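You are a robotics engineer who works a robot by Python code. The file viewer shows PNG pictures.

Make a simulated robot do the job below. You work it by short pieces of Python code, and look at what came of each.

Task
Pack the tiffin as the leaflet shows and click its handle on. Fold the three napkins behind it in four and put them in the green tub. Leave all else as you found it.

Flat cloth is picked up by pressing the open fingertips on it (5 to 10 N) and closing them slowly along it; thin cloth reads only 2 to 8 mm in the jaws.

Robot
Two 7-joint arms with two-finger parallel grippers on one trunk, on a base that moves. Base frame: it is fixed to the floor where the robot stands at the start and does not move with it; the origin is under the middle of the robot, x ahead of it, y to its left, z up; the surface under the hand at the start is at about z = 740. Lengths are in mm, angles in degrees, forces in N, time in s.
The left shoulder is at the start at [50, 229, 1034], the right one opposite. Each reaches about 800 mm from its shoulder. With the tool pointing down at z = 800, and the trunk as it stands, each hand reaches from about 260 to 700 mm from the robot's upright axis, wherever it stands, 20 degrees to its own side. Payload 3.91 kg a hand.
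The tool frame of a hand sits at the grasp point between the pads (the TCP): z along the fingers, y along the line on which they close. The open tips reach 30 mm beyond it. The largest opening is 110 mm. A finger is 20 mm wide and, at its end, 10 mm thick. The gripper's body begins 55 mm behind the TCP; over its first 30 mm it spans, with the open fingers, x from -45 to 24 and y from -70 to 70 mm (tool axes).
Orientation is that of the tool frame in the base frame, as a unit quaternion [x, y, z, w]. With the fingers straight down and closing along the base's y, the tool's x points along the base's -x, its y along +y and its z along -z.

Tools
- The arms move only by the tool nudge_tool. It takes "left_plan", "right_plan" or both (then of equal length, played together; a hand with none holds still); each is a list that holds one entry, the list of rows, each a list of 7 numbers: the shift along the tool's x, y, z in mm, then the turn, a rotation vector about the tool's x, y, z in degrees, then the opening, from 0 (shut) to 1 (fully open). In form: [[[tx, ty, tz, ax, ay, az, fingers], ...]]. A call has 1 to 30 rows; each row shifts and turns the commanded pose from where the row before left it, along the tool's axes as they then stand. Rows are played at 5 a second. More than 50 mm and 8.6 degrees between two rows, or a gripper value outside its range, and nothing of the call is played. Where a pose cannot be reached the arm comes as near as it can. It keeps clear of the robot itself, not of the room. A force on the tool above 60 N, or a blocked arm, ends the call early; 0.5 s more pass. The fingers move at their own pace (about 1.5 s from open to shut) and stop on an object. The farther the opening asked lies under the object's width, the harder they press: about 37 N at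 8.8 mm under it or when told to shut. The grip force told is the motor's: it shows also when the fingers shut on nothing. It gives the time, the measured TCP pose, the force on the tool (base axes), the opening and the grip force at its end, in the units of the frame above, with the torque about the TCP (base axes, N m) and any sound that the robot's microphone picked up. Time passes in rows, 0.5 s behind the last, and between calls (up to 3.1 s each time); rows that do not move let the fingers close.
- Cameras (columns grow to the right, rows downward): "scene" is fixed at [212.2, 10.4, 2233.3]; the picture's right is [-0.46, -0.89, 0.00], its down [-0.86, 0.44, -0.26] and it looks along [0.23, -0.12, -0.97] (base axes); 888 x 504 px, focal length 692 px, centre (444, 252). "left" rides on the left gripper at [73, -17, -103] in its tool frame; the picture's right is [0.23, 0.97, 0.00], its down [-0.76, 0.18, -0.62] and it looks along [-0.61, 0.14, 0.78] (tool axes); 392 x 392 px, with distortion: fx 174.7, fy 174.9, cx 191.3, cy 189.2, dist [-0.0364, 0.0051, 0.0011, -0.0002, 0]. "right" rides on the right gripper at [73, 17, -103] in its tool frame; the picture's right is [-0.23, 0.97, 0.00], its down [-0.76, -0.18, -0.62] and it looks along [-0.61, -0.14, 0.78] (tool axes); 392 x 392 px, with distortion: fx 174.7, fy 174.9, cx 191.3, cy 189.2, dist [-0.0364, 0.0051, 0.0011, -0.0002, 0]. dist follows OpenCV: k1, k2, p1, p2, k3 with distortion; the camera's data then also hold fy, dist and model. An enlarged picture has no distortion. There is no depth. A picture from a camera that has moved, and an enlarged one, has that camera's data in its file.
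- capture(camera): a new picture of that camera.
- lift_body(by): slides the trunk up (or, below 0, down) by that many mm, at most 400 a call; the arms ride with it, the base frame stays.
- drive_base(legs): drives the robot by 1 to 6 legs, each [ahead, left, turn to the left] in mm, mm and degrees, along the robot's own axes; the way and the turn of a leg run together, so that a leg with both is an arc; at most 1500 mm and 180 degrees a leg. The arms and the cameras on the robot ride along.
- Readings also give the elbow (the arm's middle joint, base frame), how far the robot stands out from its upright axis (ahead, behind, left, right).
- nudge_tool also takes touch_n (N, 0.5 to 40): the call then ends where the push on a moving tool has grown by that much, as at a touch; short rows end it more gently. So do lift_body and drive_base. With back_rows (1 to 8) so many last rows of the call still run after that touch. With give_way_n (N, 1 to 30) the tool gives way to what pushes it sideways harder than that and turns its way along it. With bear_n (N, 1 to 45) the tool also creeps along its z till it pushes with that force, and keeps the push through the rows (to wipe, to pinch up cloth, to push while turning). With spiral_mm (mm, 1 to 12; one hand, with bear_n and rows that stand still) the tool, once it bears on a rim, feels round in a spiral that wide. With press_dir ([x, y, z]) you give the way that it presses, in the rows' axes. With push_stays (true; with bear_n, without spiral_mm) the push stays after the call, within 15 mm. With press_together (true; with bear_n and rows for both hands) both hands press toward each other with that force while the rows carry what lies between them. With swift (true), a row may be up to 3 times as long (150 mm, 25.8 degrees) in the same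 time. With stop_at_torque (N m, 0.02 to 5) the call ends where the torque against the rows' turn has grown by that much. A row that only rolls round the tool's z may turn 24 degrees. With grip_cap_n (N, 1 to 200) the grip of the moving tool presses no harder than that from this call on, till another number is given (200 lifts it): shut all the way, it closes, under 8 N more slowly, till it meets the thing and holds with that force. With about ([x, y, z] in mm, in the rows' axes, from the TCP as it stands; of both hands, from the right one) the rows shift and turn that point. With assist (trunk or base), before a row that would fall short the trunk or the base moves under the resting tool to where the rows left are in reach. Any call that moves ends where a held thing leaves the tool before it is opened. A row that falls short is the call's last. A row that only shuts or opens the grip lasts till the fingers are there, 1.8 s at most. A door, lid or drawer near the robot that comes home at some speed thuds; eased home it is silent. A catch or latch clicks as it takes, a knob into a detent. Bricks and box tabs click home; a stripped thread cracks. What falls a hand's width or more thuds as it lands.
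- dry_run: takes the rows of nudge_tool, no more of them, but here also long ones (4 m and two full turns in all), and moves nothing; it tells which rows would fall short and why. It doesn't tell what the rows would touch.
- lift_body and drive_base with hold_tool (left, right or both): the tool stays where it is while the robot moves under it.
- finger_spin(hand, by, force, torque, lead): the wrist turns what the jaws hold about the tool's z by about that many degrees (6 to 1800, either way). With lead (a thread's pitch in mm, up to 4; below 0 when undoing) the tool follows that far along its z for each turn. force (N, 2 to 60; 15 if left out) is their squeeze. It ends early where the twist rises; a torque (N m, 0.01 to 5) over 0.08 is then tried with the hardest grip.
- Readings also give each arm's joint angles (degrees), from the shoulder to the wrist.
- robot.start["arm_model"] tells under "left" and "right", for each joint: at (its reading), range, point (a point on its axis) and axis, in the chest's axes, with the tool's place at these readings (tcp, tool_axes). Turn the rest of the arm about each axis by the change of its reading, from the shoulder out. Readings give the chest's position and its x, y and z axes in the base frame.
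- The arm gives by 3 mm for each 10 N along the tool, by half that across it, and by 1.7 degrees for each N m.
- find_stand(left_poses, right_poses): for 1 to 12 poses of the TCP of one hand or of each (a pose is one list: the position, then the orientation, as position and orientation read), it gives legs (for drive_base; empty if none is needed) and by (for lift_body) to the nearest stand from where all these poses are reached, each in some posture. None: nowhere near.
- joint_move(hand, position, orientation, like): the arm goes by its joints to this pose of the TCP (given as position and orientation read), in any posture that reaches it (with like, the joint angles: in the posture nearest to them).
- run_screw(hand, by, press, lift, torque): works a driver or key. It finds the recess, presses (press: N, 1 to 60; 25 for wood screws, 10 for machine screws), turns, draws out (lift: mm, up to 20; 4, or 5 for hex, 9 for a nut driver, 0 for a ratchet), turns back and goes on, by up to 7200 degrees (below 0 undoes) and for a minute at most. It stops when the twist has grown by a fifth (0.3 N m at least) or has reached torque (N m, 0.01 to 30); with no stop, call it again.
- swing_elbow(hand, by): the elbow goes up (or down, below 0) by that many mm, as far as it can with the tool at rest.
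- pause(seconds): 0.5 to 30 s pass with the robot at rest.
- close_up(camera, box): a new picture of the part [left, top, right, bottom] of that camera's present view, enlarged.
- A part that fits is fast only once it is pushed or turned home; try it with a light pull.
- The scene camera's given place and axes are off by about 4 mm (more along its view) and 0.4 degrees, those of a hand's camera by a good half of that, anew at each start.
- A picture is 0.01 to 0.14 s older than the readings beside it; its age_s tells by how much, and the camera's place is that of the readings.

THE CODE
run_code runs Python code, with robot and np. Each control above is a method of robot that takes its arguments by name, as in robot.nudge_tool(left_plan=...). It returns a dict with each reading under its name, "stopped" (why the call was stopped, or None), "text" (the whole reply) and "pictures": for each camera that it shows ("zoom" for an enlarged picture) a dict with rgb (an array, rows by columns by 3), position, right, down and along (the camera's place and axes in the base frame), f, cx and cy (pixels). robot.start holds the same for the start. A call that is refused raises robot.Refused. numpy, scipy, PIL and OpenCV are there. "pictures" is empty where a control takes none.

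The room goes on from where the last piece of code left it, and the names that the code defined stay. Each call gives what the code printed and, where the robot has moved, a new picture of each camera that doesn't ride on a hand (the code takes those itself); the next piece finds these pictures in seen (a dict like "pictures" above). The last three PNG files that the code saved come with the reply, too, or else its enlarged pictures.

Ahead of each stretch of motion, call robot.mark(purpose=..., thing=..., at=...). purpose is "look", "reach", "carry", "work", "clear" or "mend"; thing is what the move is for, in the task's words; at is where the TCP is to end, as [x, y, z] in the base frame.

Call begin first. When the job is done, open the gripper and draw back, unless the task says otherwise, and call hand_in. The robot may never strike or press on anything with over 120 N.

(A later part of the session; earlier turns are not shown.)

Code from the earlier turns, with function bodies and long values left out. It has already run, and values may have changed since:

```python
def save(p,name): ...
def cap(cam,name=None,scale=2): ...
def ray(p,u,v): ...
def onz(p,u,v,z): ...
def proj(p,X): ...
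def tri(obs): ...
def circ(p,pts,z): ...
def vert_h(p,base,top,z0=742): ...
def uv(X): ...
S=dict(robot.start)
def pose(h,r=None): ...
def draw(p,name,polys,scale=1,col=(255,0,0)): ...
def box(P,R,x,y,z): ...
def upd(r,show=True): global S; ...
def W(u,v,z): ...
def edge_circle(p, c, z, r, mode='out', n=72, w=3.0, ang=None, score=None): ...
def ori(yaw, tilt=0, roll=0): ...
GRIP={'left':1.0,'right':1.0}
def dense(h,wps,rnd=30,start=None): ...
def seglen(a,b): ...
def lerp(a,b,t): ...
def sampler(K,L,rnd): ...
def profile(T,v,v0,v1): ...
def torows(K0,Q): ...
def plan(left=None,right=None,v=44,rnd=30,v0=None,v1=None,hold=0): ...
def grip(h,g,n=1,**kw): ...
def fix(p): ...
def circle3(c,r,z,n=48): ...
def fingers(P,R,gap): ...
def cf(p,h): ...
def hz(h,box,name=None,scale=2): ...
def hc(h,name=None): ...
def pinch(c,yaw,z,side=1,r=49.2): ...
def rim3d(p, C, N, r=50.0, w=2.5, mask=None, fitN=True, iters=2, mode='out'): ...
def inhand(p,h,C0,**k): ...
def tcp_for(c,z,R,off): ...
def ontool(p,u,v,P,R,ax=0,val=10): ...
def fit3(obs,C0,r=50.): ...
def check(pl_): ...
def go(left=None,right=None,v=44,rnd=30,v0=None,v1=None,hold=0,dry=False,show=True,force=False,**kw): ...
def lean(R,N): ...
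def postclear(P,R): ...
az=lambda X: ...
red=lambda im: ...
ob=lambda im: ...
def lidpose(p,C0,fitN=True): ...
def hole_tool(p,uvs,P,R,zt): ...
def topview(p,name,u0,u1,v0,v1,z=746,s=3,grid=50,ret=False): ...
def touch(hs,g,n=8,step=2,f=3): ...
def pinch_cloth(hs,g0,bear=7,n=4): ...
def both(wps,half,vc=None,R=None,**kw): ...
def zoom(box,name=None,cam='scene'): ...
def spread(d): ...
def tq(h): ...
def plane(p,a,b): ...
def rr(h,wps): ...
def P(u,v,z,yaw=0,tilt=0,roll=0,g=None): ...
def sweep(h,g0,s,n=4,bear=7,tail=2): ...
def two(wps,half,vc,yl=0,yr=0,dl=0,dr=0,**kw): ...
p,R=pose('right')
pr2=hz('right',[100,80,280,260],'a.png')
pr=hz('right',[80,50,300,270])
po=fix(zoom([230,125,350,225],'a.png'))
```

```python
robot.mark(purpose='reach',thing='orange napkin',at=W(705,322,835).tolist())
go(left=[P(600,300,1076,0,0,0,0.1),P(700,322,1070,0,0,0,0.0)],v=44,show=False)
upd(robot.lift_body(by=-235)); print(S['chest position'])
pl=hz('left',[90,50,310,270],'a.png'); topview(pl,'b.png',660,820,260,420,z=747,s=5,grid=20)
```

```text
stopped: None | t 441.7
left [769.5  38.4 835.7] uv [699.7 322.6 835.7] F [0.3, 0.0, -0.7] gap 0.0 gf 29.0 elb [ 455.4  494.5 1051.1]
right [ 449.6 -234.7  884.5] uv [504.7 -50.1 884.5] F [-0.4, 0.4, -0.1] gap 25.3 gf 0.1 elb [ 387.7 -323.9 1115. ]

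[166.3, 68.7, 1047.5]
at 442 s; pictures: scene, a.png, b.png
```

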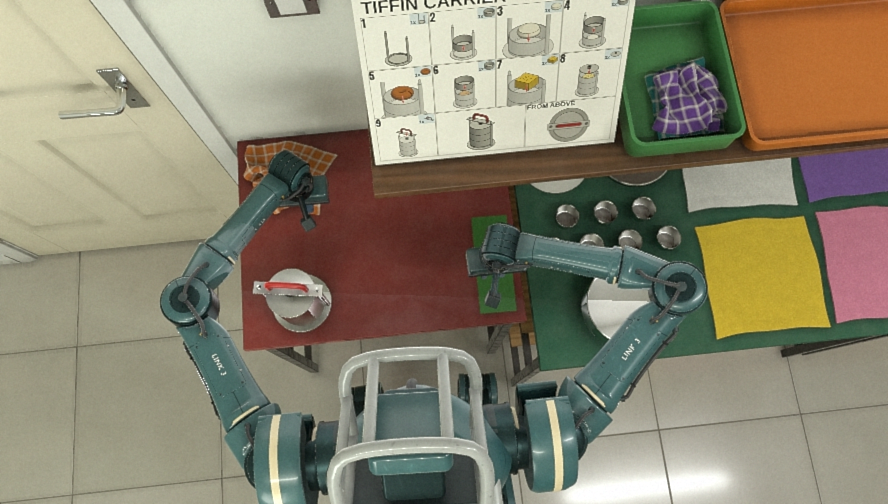

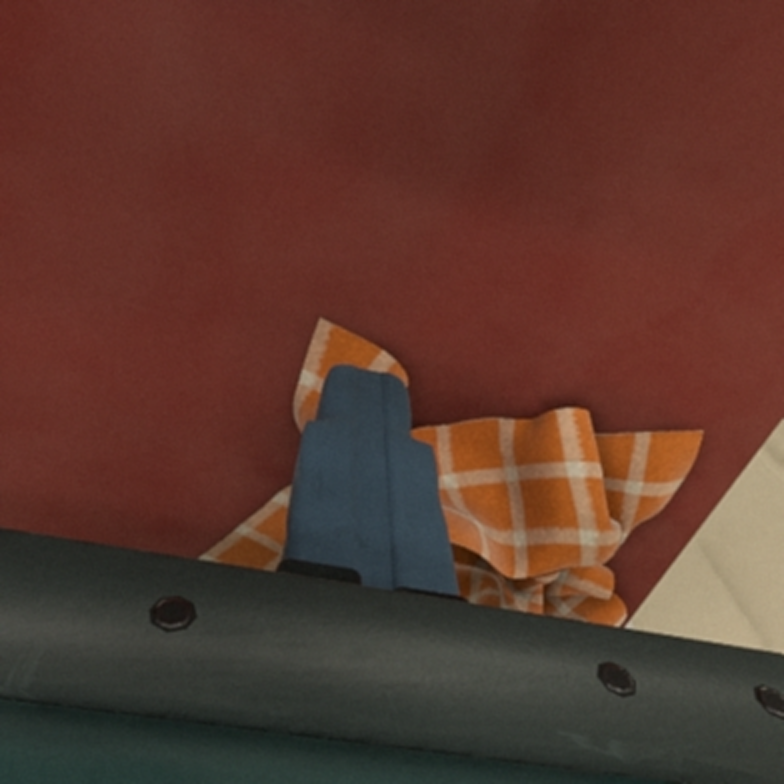

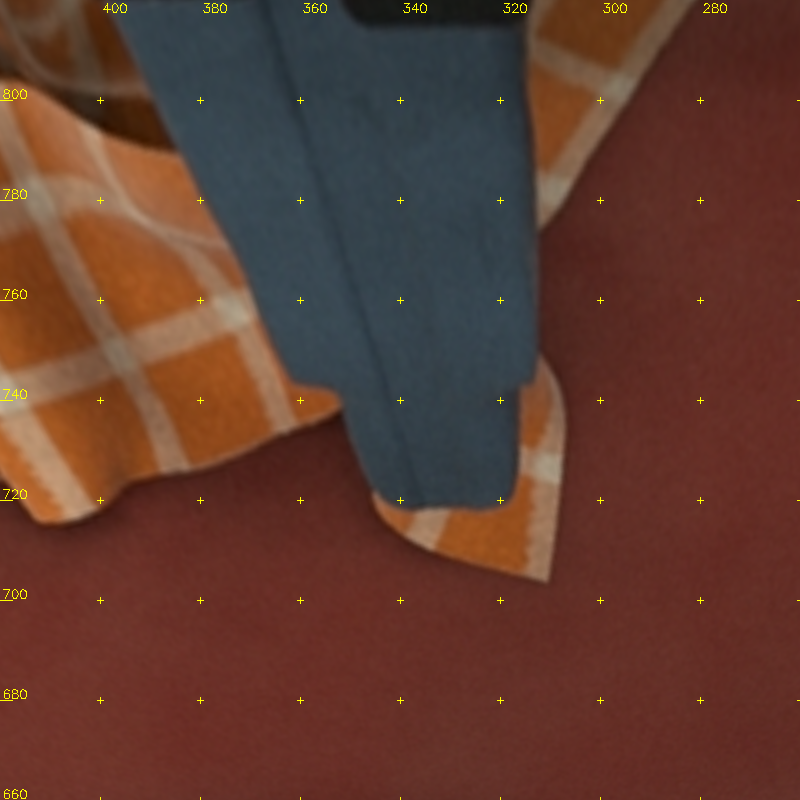

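```python
robot.mark(purpose='reach',thing='orange napkin',at=W(717,322,777).tolist())
go(left=[P(714,322,805,0,0,0,0.0),P(717,322,785)],right=[P(497,-85,865,0,0,0,0.23),P(490,-110,850)],v=26,rnd=10,show=False)
touch('left',0.0,n=8)
z0=pose('left')[0][2]
robot.mark(purpose='carry',thing='orange napkin',at=W(603,25,777).tolist())
pl_=plan([P(708,170,z0,0,0,0,0.0),P(603,25,z0)],None,15,50,6,6); print(len(pl_['left_plan'][0]),check(pl_))
rows=[[0,0,0,0,0,0,0.0]]+pl_['left_plan'][0]
upd(robot.nudge_tool(left_plan=[rows],bear_n=6))
ps=fix(zoom([270,140,520,300],'c.png')); pl=hc('left','a.png')
```

```text
stopped: stopped in row 5 (left hand): the force on the tool changed by as much as was asked; the commanded pose now lies on the row's line, as far along as the tool got | t 444.6
left [785.1  30.7 778.5] uv [717.  321.3 778.5] F [0.3, -0.1, 0.0] gap 0.0 gf 29.2 elb [ 463.9  474.1 1021.8]
right [ 412.6 -284.6  849.7] uv [ 489.  -110.2  849.7] F [0.3, 0.2, 0.0] gap 25.3 gf 0.0 elb [ 339.5 -367.  1088.3]
left joints allow a turn about the tool's z of: [20.0, -310.0] stopped in row 5 (left hand): the force on the tool changed by as much as was asked; the commanded pose now lies on the row's line, as far along as the tool got
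24 every row is in reach
stopped: None | t 450.1
left [ 569.3 -200.4  776.5] uv [603.   26.4 776.5] F [1.2, 0.4, 5.0] gap 0.0 gf 28.7 elb [ 481.1  296.7 1013. ]
right [ 412.5 -284.5  849.9] uv [ 488.8 -110.1  849.9] F [0.2, 0.2, 0.0] gap 25.3 gf 0.0 elb [ 339.5 -367.  1088.3]
left joints allow a turn about the tool's z of: [60.0, -280.0]
at 450 s; pictures: scene, c.png, a.png
```

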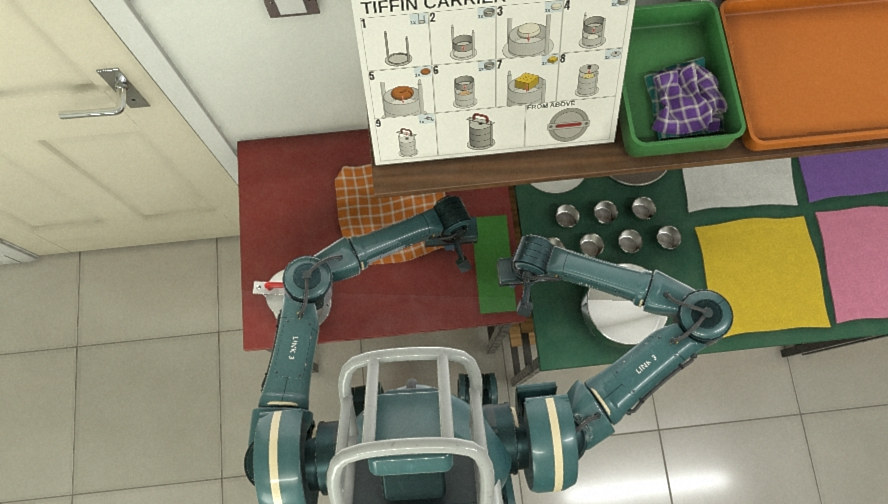

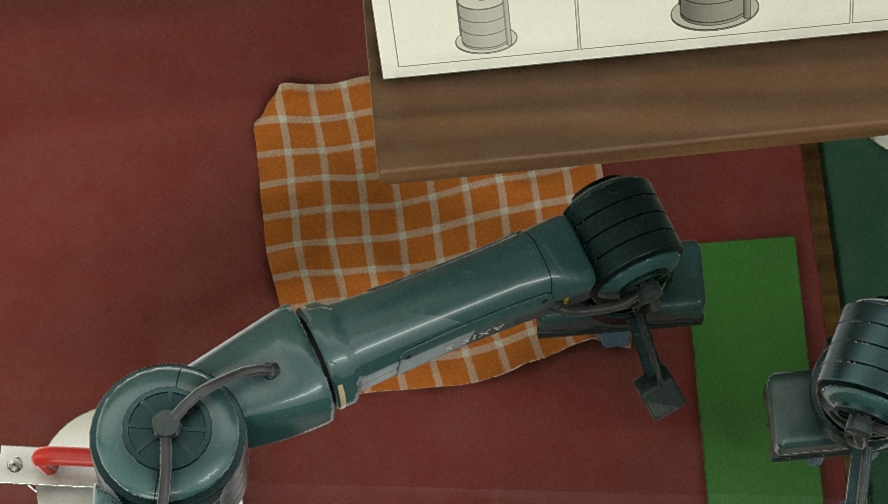

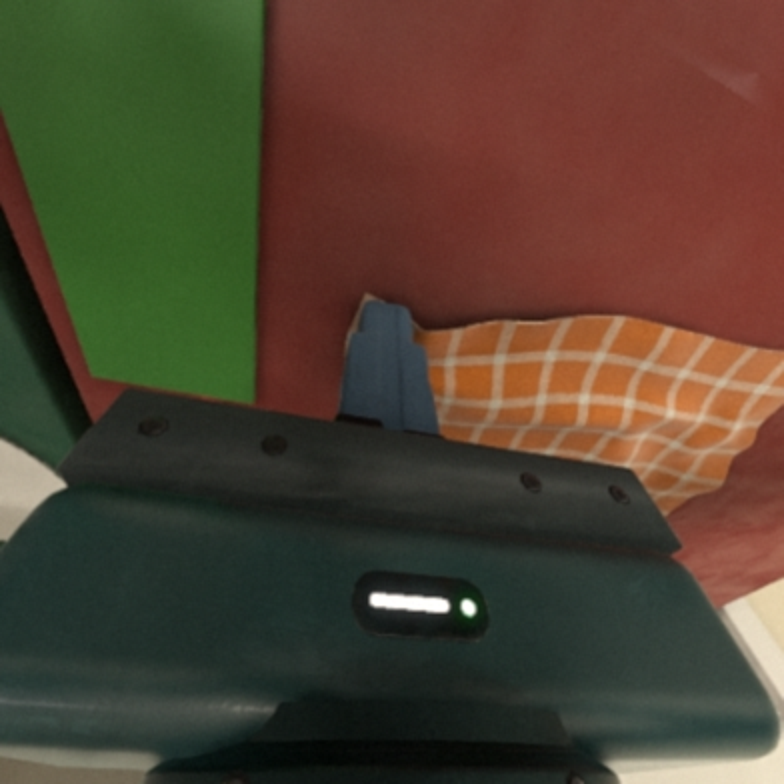

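```python
robot.mark(purpose='reach',thing='orange napkin',at=W(590,222,812).tolist())
Lw=[P(603,28,806,0,0,0,0.0),P(597,130,820,0,0,0,0.15),P(588,222,814,0,0,0,0.21)]
Rw=[P(490,-109,849,0,0,0,0.23),P(520,-60,835,0,0,0,0.21),P(600,32,814,0,0,0,0.21)]
go(left=Lw,right=Rw,v=36,rnd=15)
pr=hc('right'); pl=hc('left'); ps=fix(zoom([300,140,520,300],'c.png'))
topview(pr,'a.png',540,740,-40,160,z=746,s=4,grid=20);topview(pl,'b.png',530,730,120,320,z=746,s=4,grid=20)
```

```text
stopped: None | t 452.6
left [626.6 -12.9 810.1] uv [586.2 221.7 810.1] F [0.3, 0.1, -0.5] gap 23.5 gf 0.0 elb [ 457.   490.6 1038. ]
right [ 568.8 -194.2  813.9] uv [600.2  31.9 813.9] F [-0.2, 0.2, -0.2] gap 22.3 gf 0.1 elb [ 463.8 -226.5 1076.1]
left joints allow a turn about the tool's z of: [60.0, -280.0] right joints allow a turn about the tool's z of: [300.0, -50.0]
at 453 s; pictures: scene, c.png, a.png, b.png
```

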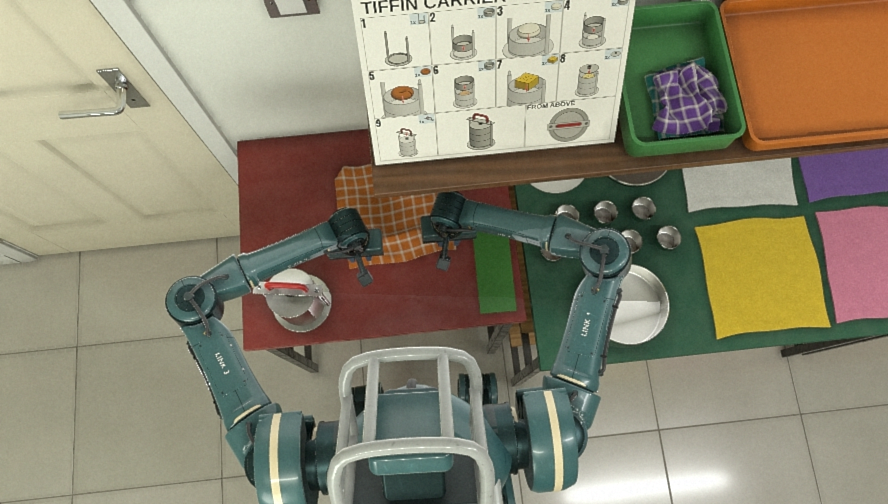

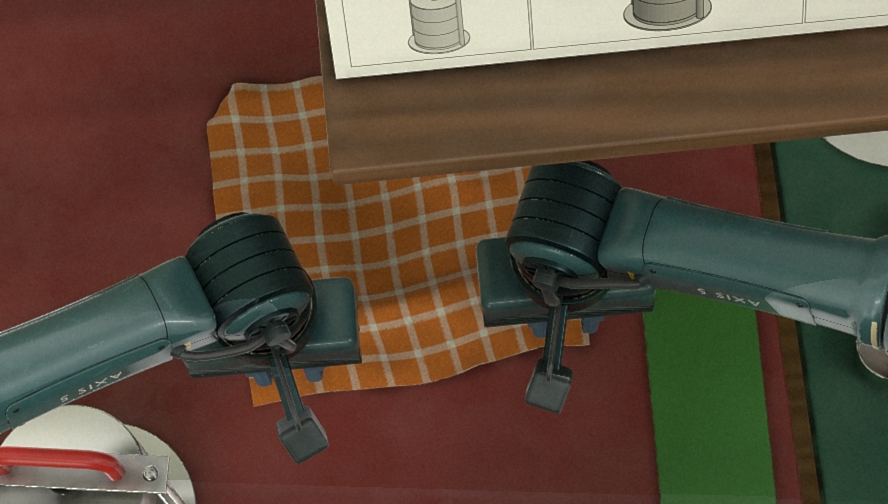

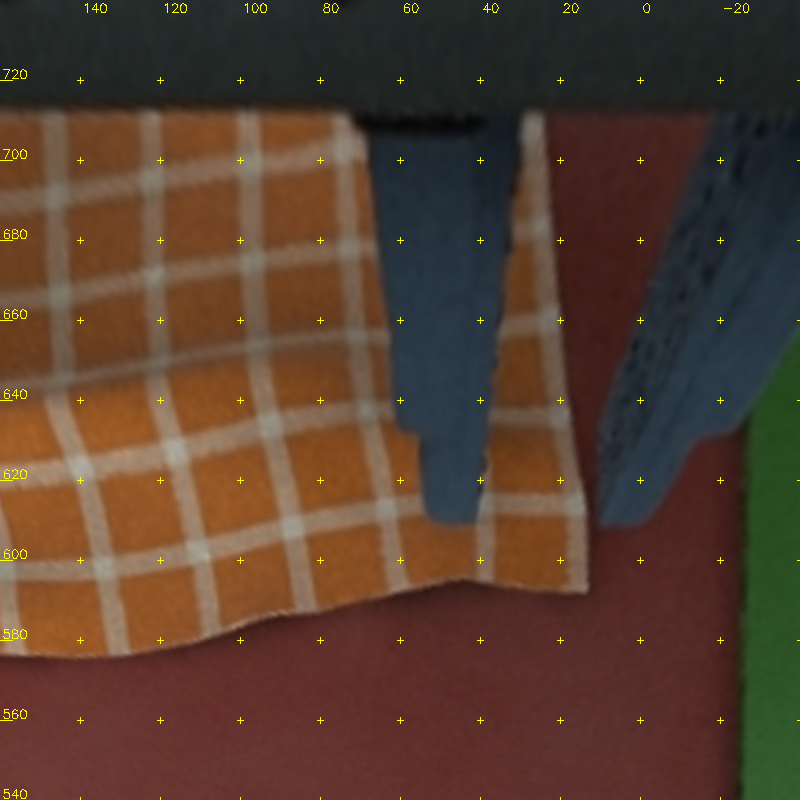

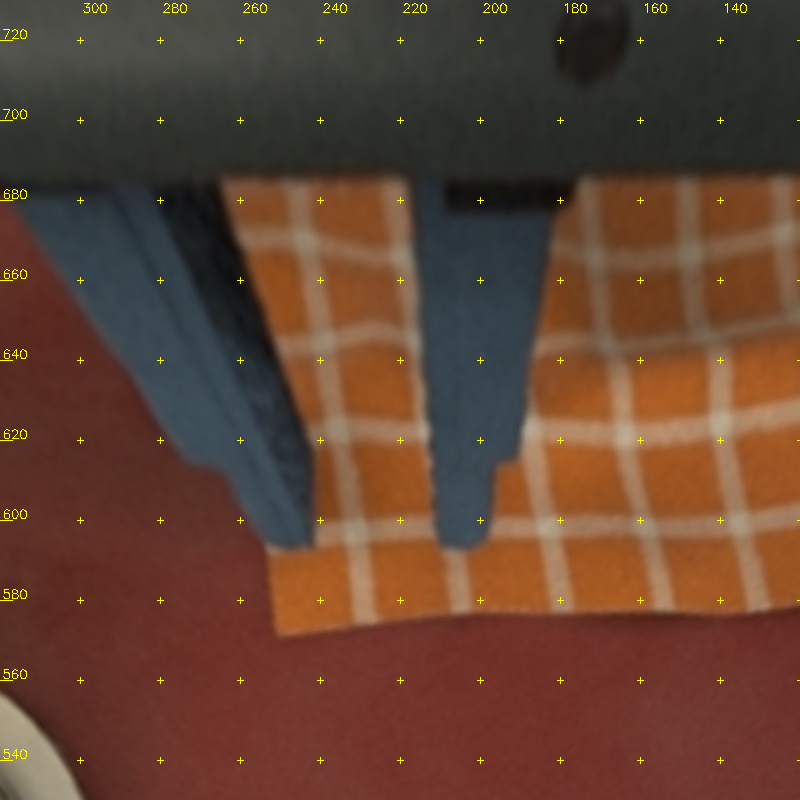

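```python
robot.mark(purpose='reach',thing='orange napkin',at=W(597,133,777).tolist())
go(left=[P(587,231,782,4,0,0,0.21)],right=[P(607,35,781,4,0,0,0.21)],v=20,show=False)
touch(['left','right'],0.21,n=5)
g0=0.21;n=4
def srows(s): return [[0,0,0,0,0,0,g0]]*3+[[0,s*g0*55/n,0,0,0,0,max(0.0,g0*(1-(i+1)/n))] for i in range(n)]+[[0,0,0,0,0,0,0.0]]*2
upd(robot.nudge_tool(left_plan=[srows(-1)],right_plan=[srows(+1)],bear_n=7));GRIP['left']=GRIP['right']=0.0
pr=hz('right',[100,60,300,260],'a.png'); pl=hz('left',[90,60,290,260],'b.png')
```

```text
stopped: stopped in row 4 (right hand): the force on the tool changed by as much as was asked; the commanded pose now lies on the row's line, as far along as the tool got | t 455.2
left [631.2  -5.  777. ] uv [587.5 230.8 777. ] F [0.4, 0.0, -0.5] gap 23.5 gf 0.1 elb [ 454.  495. 1022.]
right [ 577.1 -194.3  777.1] uv [607.9  34.9 777.1] F [-0.5, -0.1, 0.3] gap 22.3 gf 0.1 elb [ 469.  -216.8 1054.9]
left joints allow a turn about the tool's z of: [60.0, -280.0] right joints allow a turn about the tool's z of: [290.0, -50.0] stopped in row 4 (right hand): the force on the tool changed by as much as was asked; the commanded pose now lies on the row's line, as far along as the tool got
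stopped: None | t 457.1
left [627.9 -15.9 776.2] uv [588.5 219.4 776.2] F [0.7, 1.4, 7.1] gap 1.4 gf 36.7 elb [ 458.1  484.9 1020. ]
right [ 580.4 -183.7  776.9] uv [607.   46.  776.9] F [-0.8, -1.3, 7.3] gap 1.6 gf 37.0 elb [ 471.6 -208.2 1053.9]
left joints allow a turn about the tool's z of: [60.0, -280.0] right joints allow a turn about the tool's z of: [290.0, -50.0]
at 457 s; pictures: scene, a.png, b.png
```

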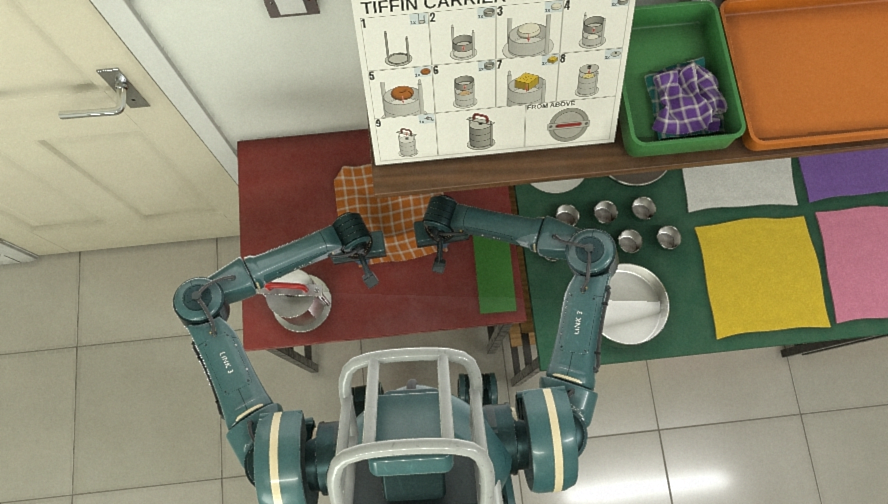

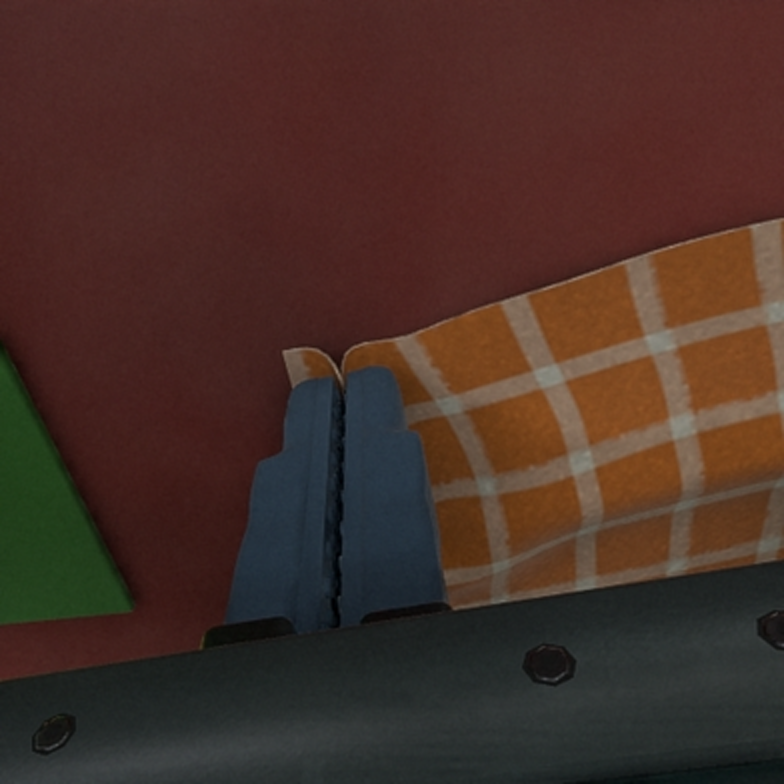

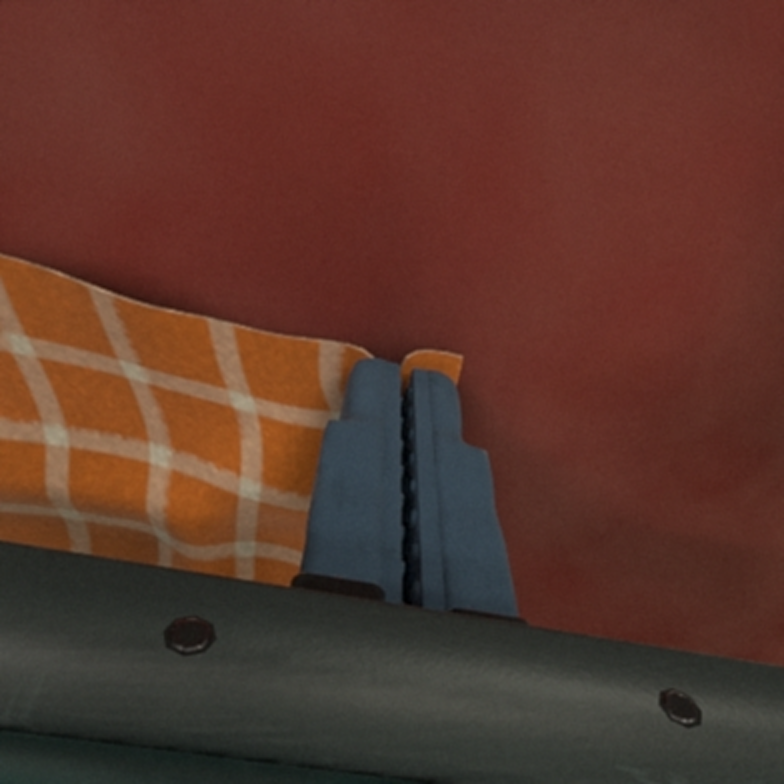

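```python
robot.mark(purpose='work',thing='orange napkin',at=W(438,108,1025).tolist())
Lw=[P(584,215,797,3,0,0,0.0),P(530,202,830,0),P(438,194.5,875,0)]
Rw=[P(598,42,797,3,0,0,0.0),P(532,29,830,0),P(438,21.5,875,0)]
go(left=Lw,right=Rw,v=28,rnd=25,show=False)
upd(robot.lift_body(by=150))
pr=hz('right',[140,50,340,250],'a.png'); pl=hz('left',[60,50,260,250],'b.png'); ps=fix(zoom([320,220,520,370],'c.png'))
```

```text
stopped: None | t 462.0
left [ 478.9   15.8 1020.7] uv [ 438.5  193.3 1020.7] F [0.1, 0.0, -0.8] gap 1.4 gf 37.5 elb [ 454.8  493.1 1220.8]
right [ 414.8 -143.3 1021.7] uv [ 438.3   21.7 1021.7] F [-0.3, 0.4, 0.0] gap 1.6 gf 37.1 elb [ 430.1 -274.5 1265. ]
at 463 s; pictures: scene, a.png, b.png, c.png
```

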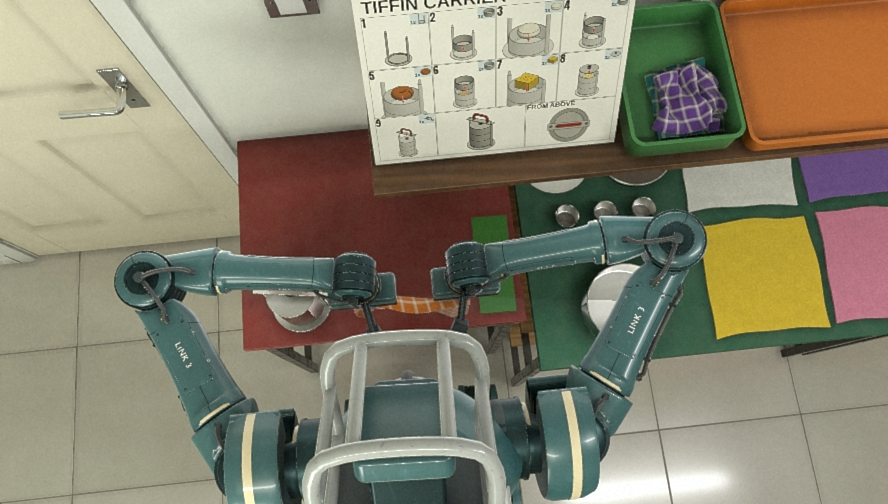

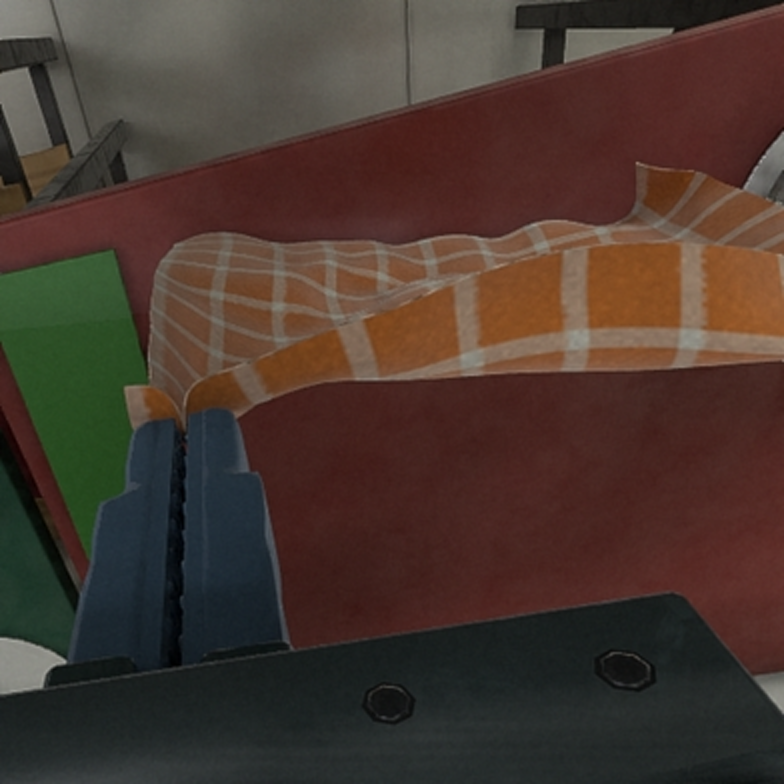

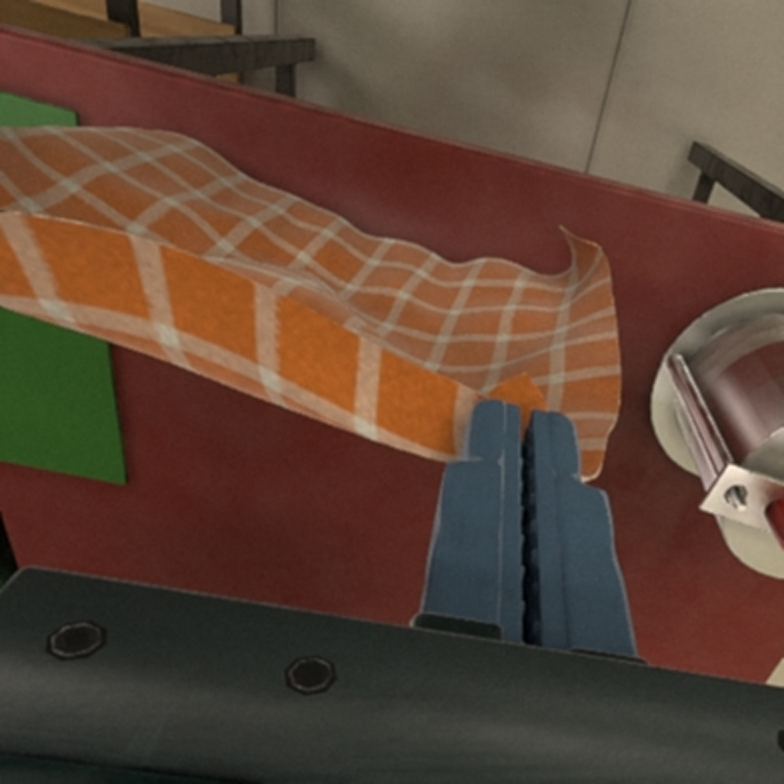

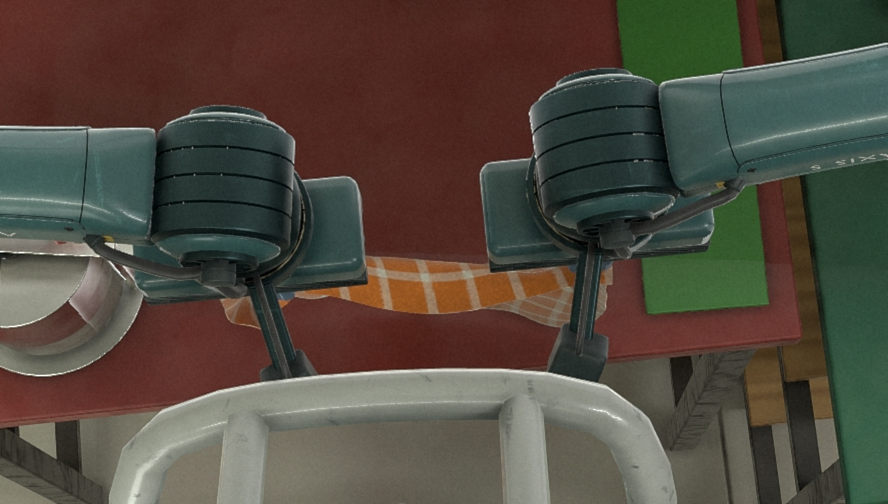

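```python
robot.mark(purpose='work',thing='orange napkin',at=W(575,108,905).tolist())
wz=[(444,998,0),(485,968,3),(535,930,8),(575,900,12)]
go(left=[P(u,194.5,z,0,t,0,0.0) for u,z,t in wz],right=[P(u,21.5,z,0,t,0,0.0) for u,z,t in wz],v=22,rnd=20)
pr=hc('right'); pl=hc('left'); ps=fix(zoom([320,220,520,370],'c.png'))
topview(ps,'a.png',410,620,-40,290,z=746,s=2.8,grid=25);topview(pl,'b.png',410,620,-40,290,z=746,s=2.8,grid=25)
```

```text
stopped: None | t 465.6
left [606.9 -34.1 901.7] uv [575.8 194.7 901.7] F [0.4, 0.4, -0.5] gap 1.4 gf 36.8 elb [ 461.6  476.5 1162. ]
right [ 540.9 -194.2  900.5] uv [574.3  21.5 900.5] F [-0.2, 0.4, -0.4] gap 1.6 gf 36.9 elb [ 456.8 -243.3 1202. ]
left joints allow a turn about the tool's z of: [80.0, -310.0] right joints allow a turn about the tool's z of: [310.0, -80.0]
at 466 s; pictures: scene, c.png, a.png, b.png
```

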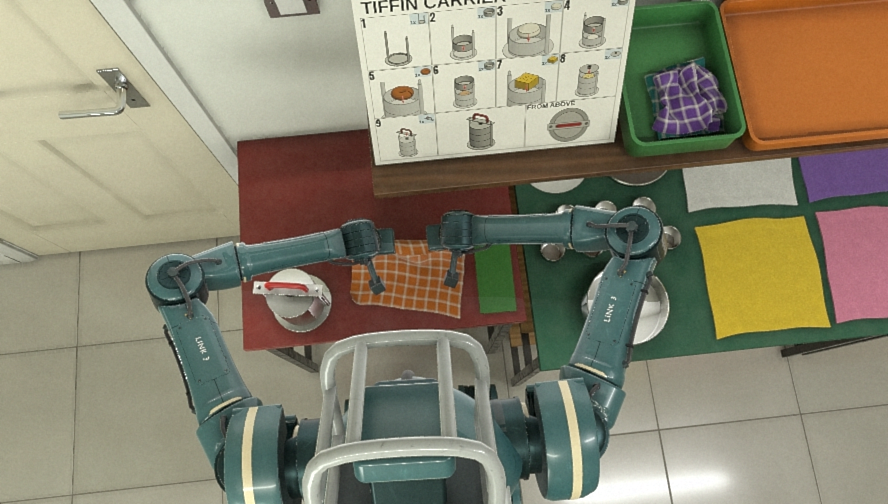

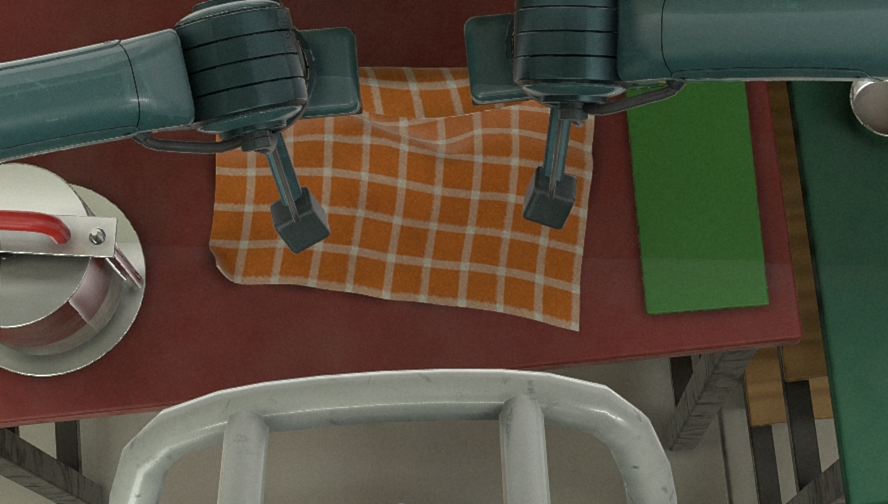

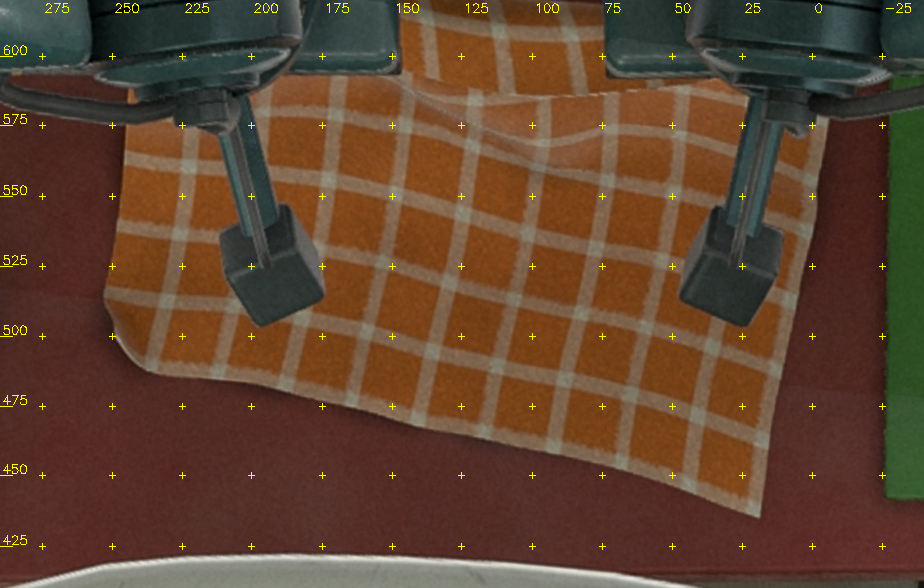

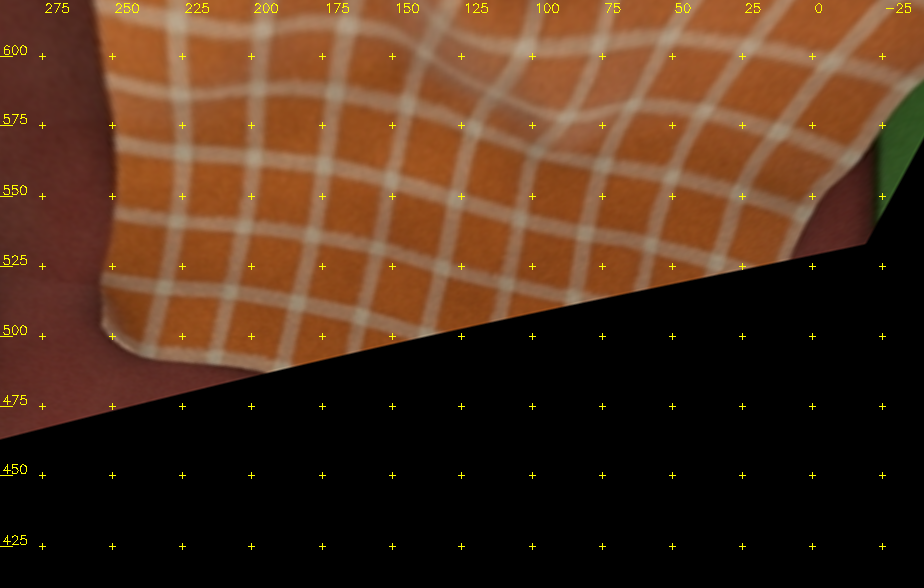

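```python
robot.mark(purpose='mend',thing='orange napkin',at=W(446,106,1012).tolist())
go(left=[P(510,193,942,0,5,0,0.0),P(444,192,1002,0)],right=[P(512,21,955,0,5,0,0.0),P(448,20,1022,0)],v=24,rnd=20)
pr=hz('right',[140,50,340,250],'a.png'); pl=hz('left',[60,50,260,250],'b.png'); ps=fix(zoom([320,220,520,370],'c.png'))
```

```text
stopped: None | t 468.3
left [ 483.1   13.1 1002. ] uv [ 443.4  192.3 1002. ] F [0.2, 0.0, -0.6] gap 1.4 gf 36.4 elb [ 456.5  492.7 1205. ]
right [ 423.6 -149.6 1022.6] uv [ 448.8   19.2 1022.6] F [-0.1, 0.1, -0.7] gap 1.6 gf 36.9 elb [ 427.4 -277.7 1265.1]
left joints allow a turn about the tool's z of: [80.0, -250.0] right joints allow a turn about the tool's z of: [280.0, -80.0]
at 469 s; pictures: scene, a.png, b.png, c.png
```

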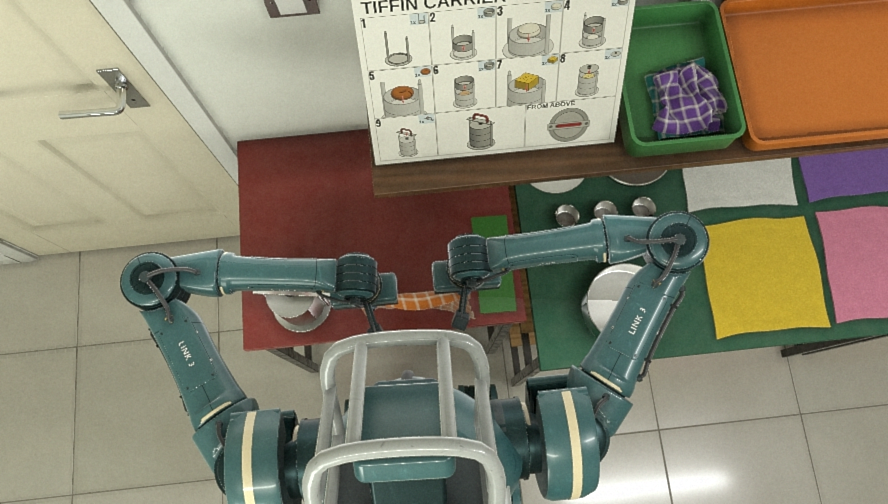

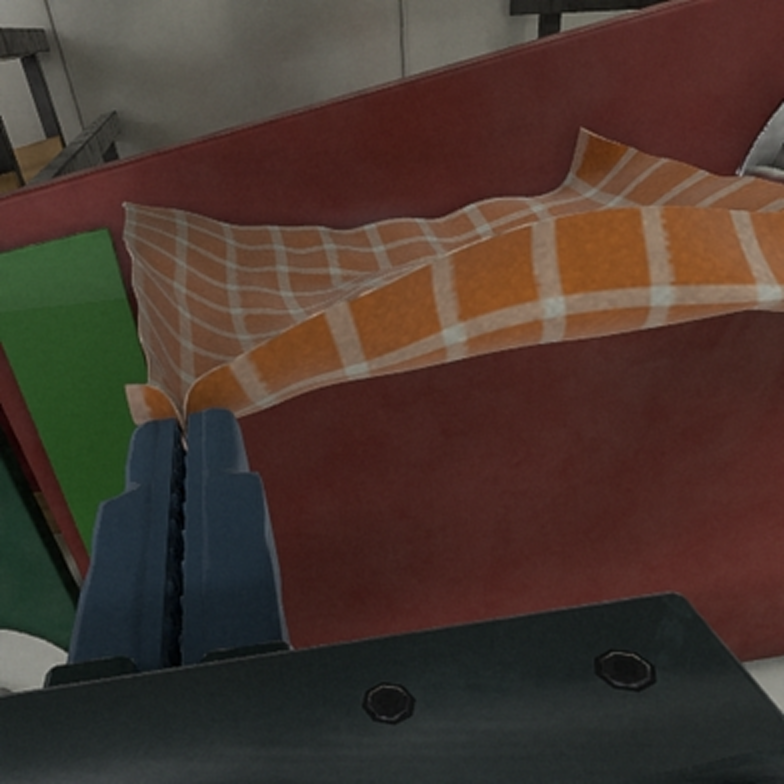

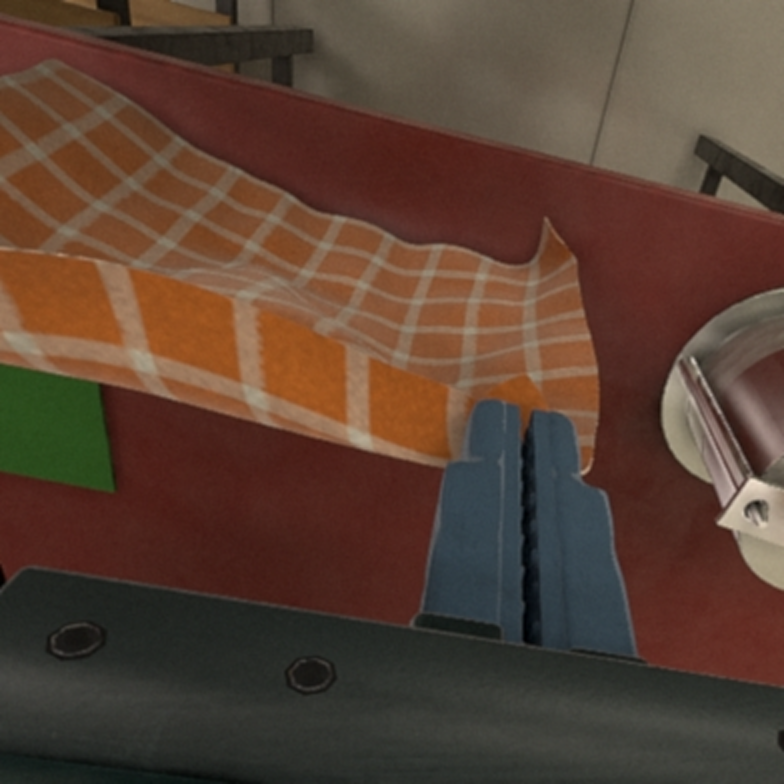

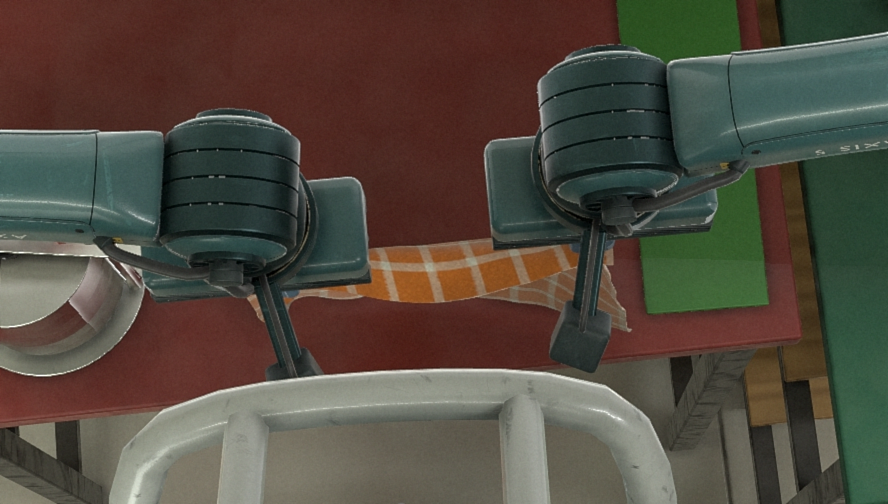

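```python
for obs in ([(pr,125/2,204/2),(ps,631,330)],[(pl,547/2,216/2),(pr,582/2,127/2)],[(pl,530/2,266/2),(pr,562/2,182/2)],[(pl,330/2,215/2),(pr,372/2,226/2)],[(pl,192/2,143/2),(pr,230/2,224/2)]):
    X,e=tri(obs);print(uv(X),e)
```

```text
[439.  -17.1 715.3] [1.4, 1.4]
[443.9 206.3 761.8] [7.9, 7.9]
[470.2 205.3 748.3] [6.9, 6.9]
[464.4 106.8 765.7] [6.3, 6.3]
[452.4  37.9 744.8] [5.4, 5.4]
at 469 s; pictures: none, as the robot has not moved
```

```python
robot.mark(purpose='work',thing='orange napkin',at=W(560,106,890).tolist())
go(left=[P(450,192,978,0,0,0,0.0),P(495,192,940,0,2),P(550,192,882,0,8)],right=[P(456,20,998,0,0,0,0.0),P(503,20,958,0,2),P(560,20,896,0,9)],v=22,rnd=20)
pr=hc('right'); pl=hc('left'); ps=fix(zoom([320,220,520,370],'c.png'))
topview(ps,'a.png',410,620,-40,290,z=746,s=2.8,grid=25);topview(pl,'b.png',410,620,-40,290,z=746,s=2.8,grid=25)
```

```text
stopped: None | t 471.8
left [582.3 -27.6 881.7] uv [550.6 191.6 881.7] F [0.3, 0.1, -0.7] gap 1.4 gf 36.4 elb [ 460.5  474.1 1150.1]
right [ 527.6 -190.4  896.3] uv [560.5  20.1 896.3] F [0.1, 0.4, -0.5] gap 1.6 gf 36.5 elb [ 454.4 -248.4 1196. ]
left joints allow a turn about the tool's z of: [80.0, -300.0] right joints allow a turn about the tool's z of: [280.0, -70.0]
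at 472 s; pictures: scene, c.png, a.png, b.png
```

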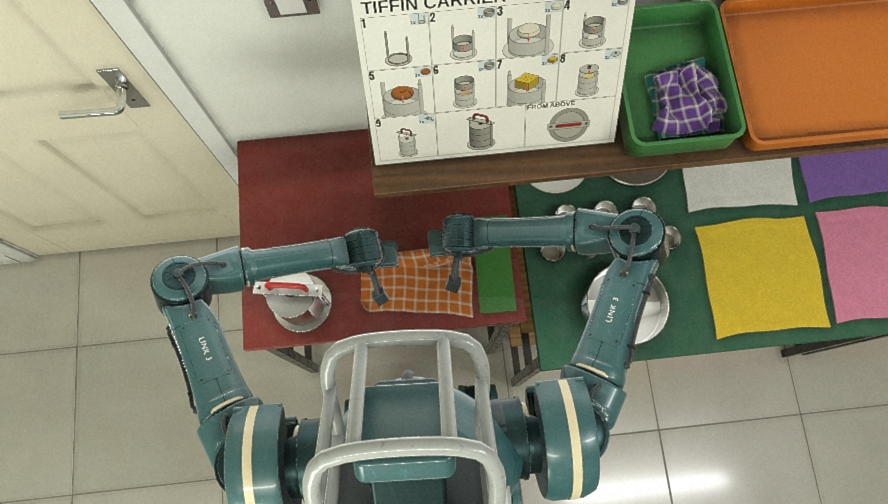

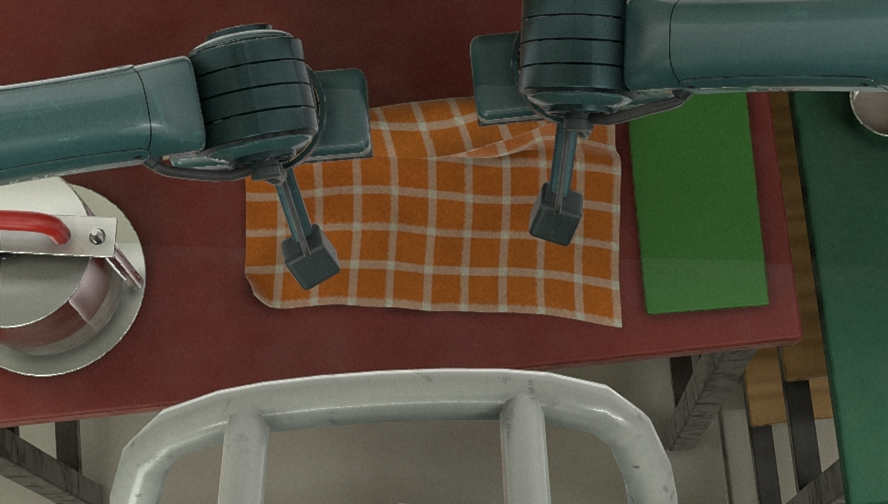

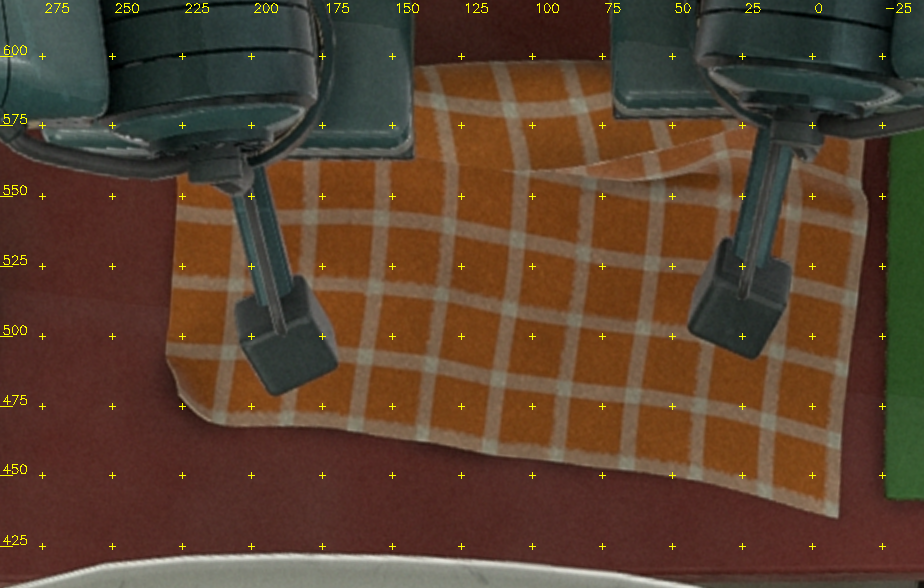

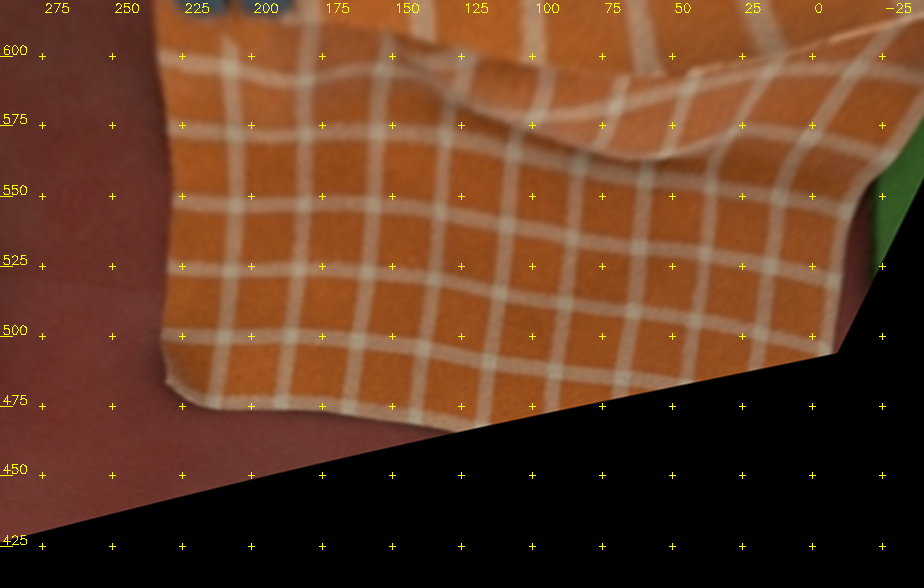

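```python
robot.mark(purpose='work',thing='orange napkin',at=W(473,118,785).tolist())
Lw=[P(538,196,868,-3,4,0,0.0),P(514,200,846,-6),P(494,203,818,-8),P(482,205,795,-8),P(486,205,785,-8)]
Rw=[P(524,24,875,-3,4,0,0.0),P(491,28,848,-6),P(469,31,818,-8),P(457,32,795,-8),P(461,32,785,-8)]
go(left=Lw,right=Rw,v=22,rnd=12)
pr=hc('right'); pl=hc('left'); ps=fix(zoom([320,220,520,370],'c.png'))
topview(pr,'a.png',410,620,-40,290,z=748,s=2.8,grid=25);topview(pl,'b.png',410,620,-40,290,z=748,s=2.8,grid=25)
```

```text
stopped: None | t 474.3
left [527.    9.3 785.3] uv [485.5 205.2 785.3] F [0.0, -0.1, -0.6] gap 1.4 gf 37.1 elb [ 445.2  476.5 1098.1]
right [ 439.1 -142.7  785.2] uv [460.6  31.4 785.2] F [-0.3, 0.2, -0.5] gap 1.6 gf 36.8 elb [ 455.1 -228.6 1125. ]
left joints allow a turn about the tool's z of: [80.0, -320.0] right joints allow a turn about the tool's z of: [300.0, -100.0]
at 474 s; pictures: scene, c.png, a.png, b.png
```

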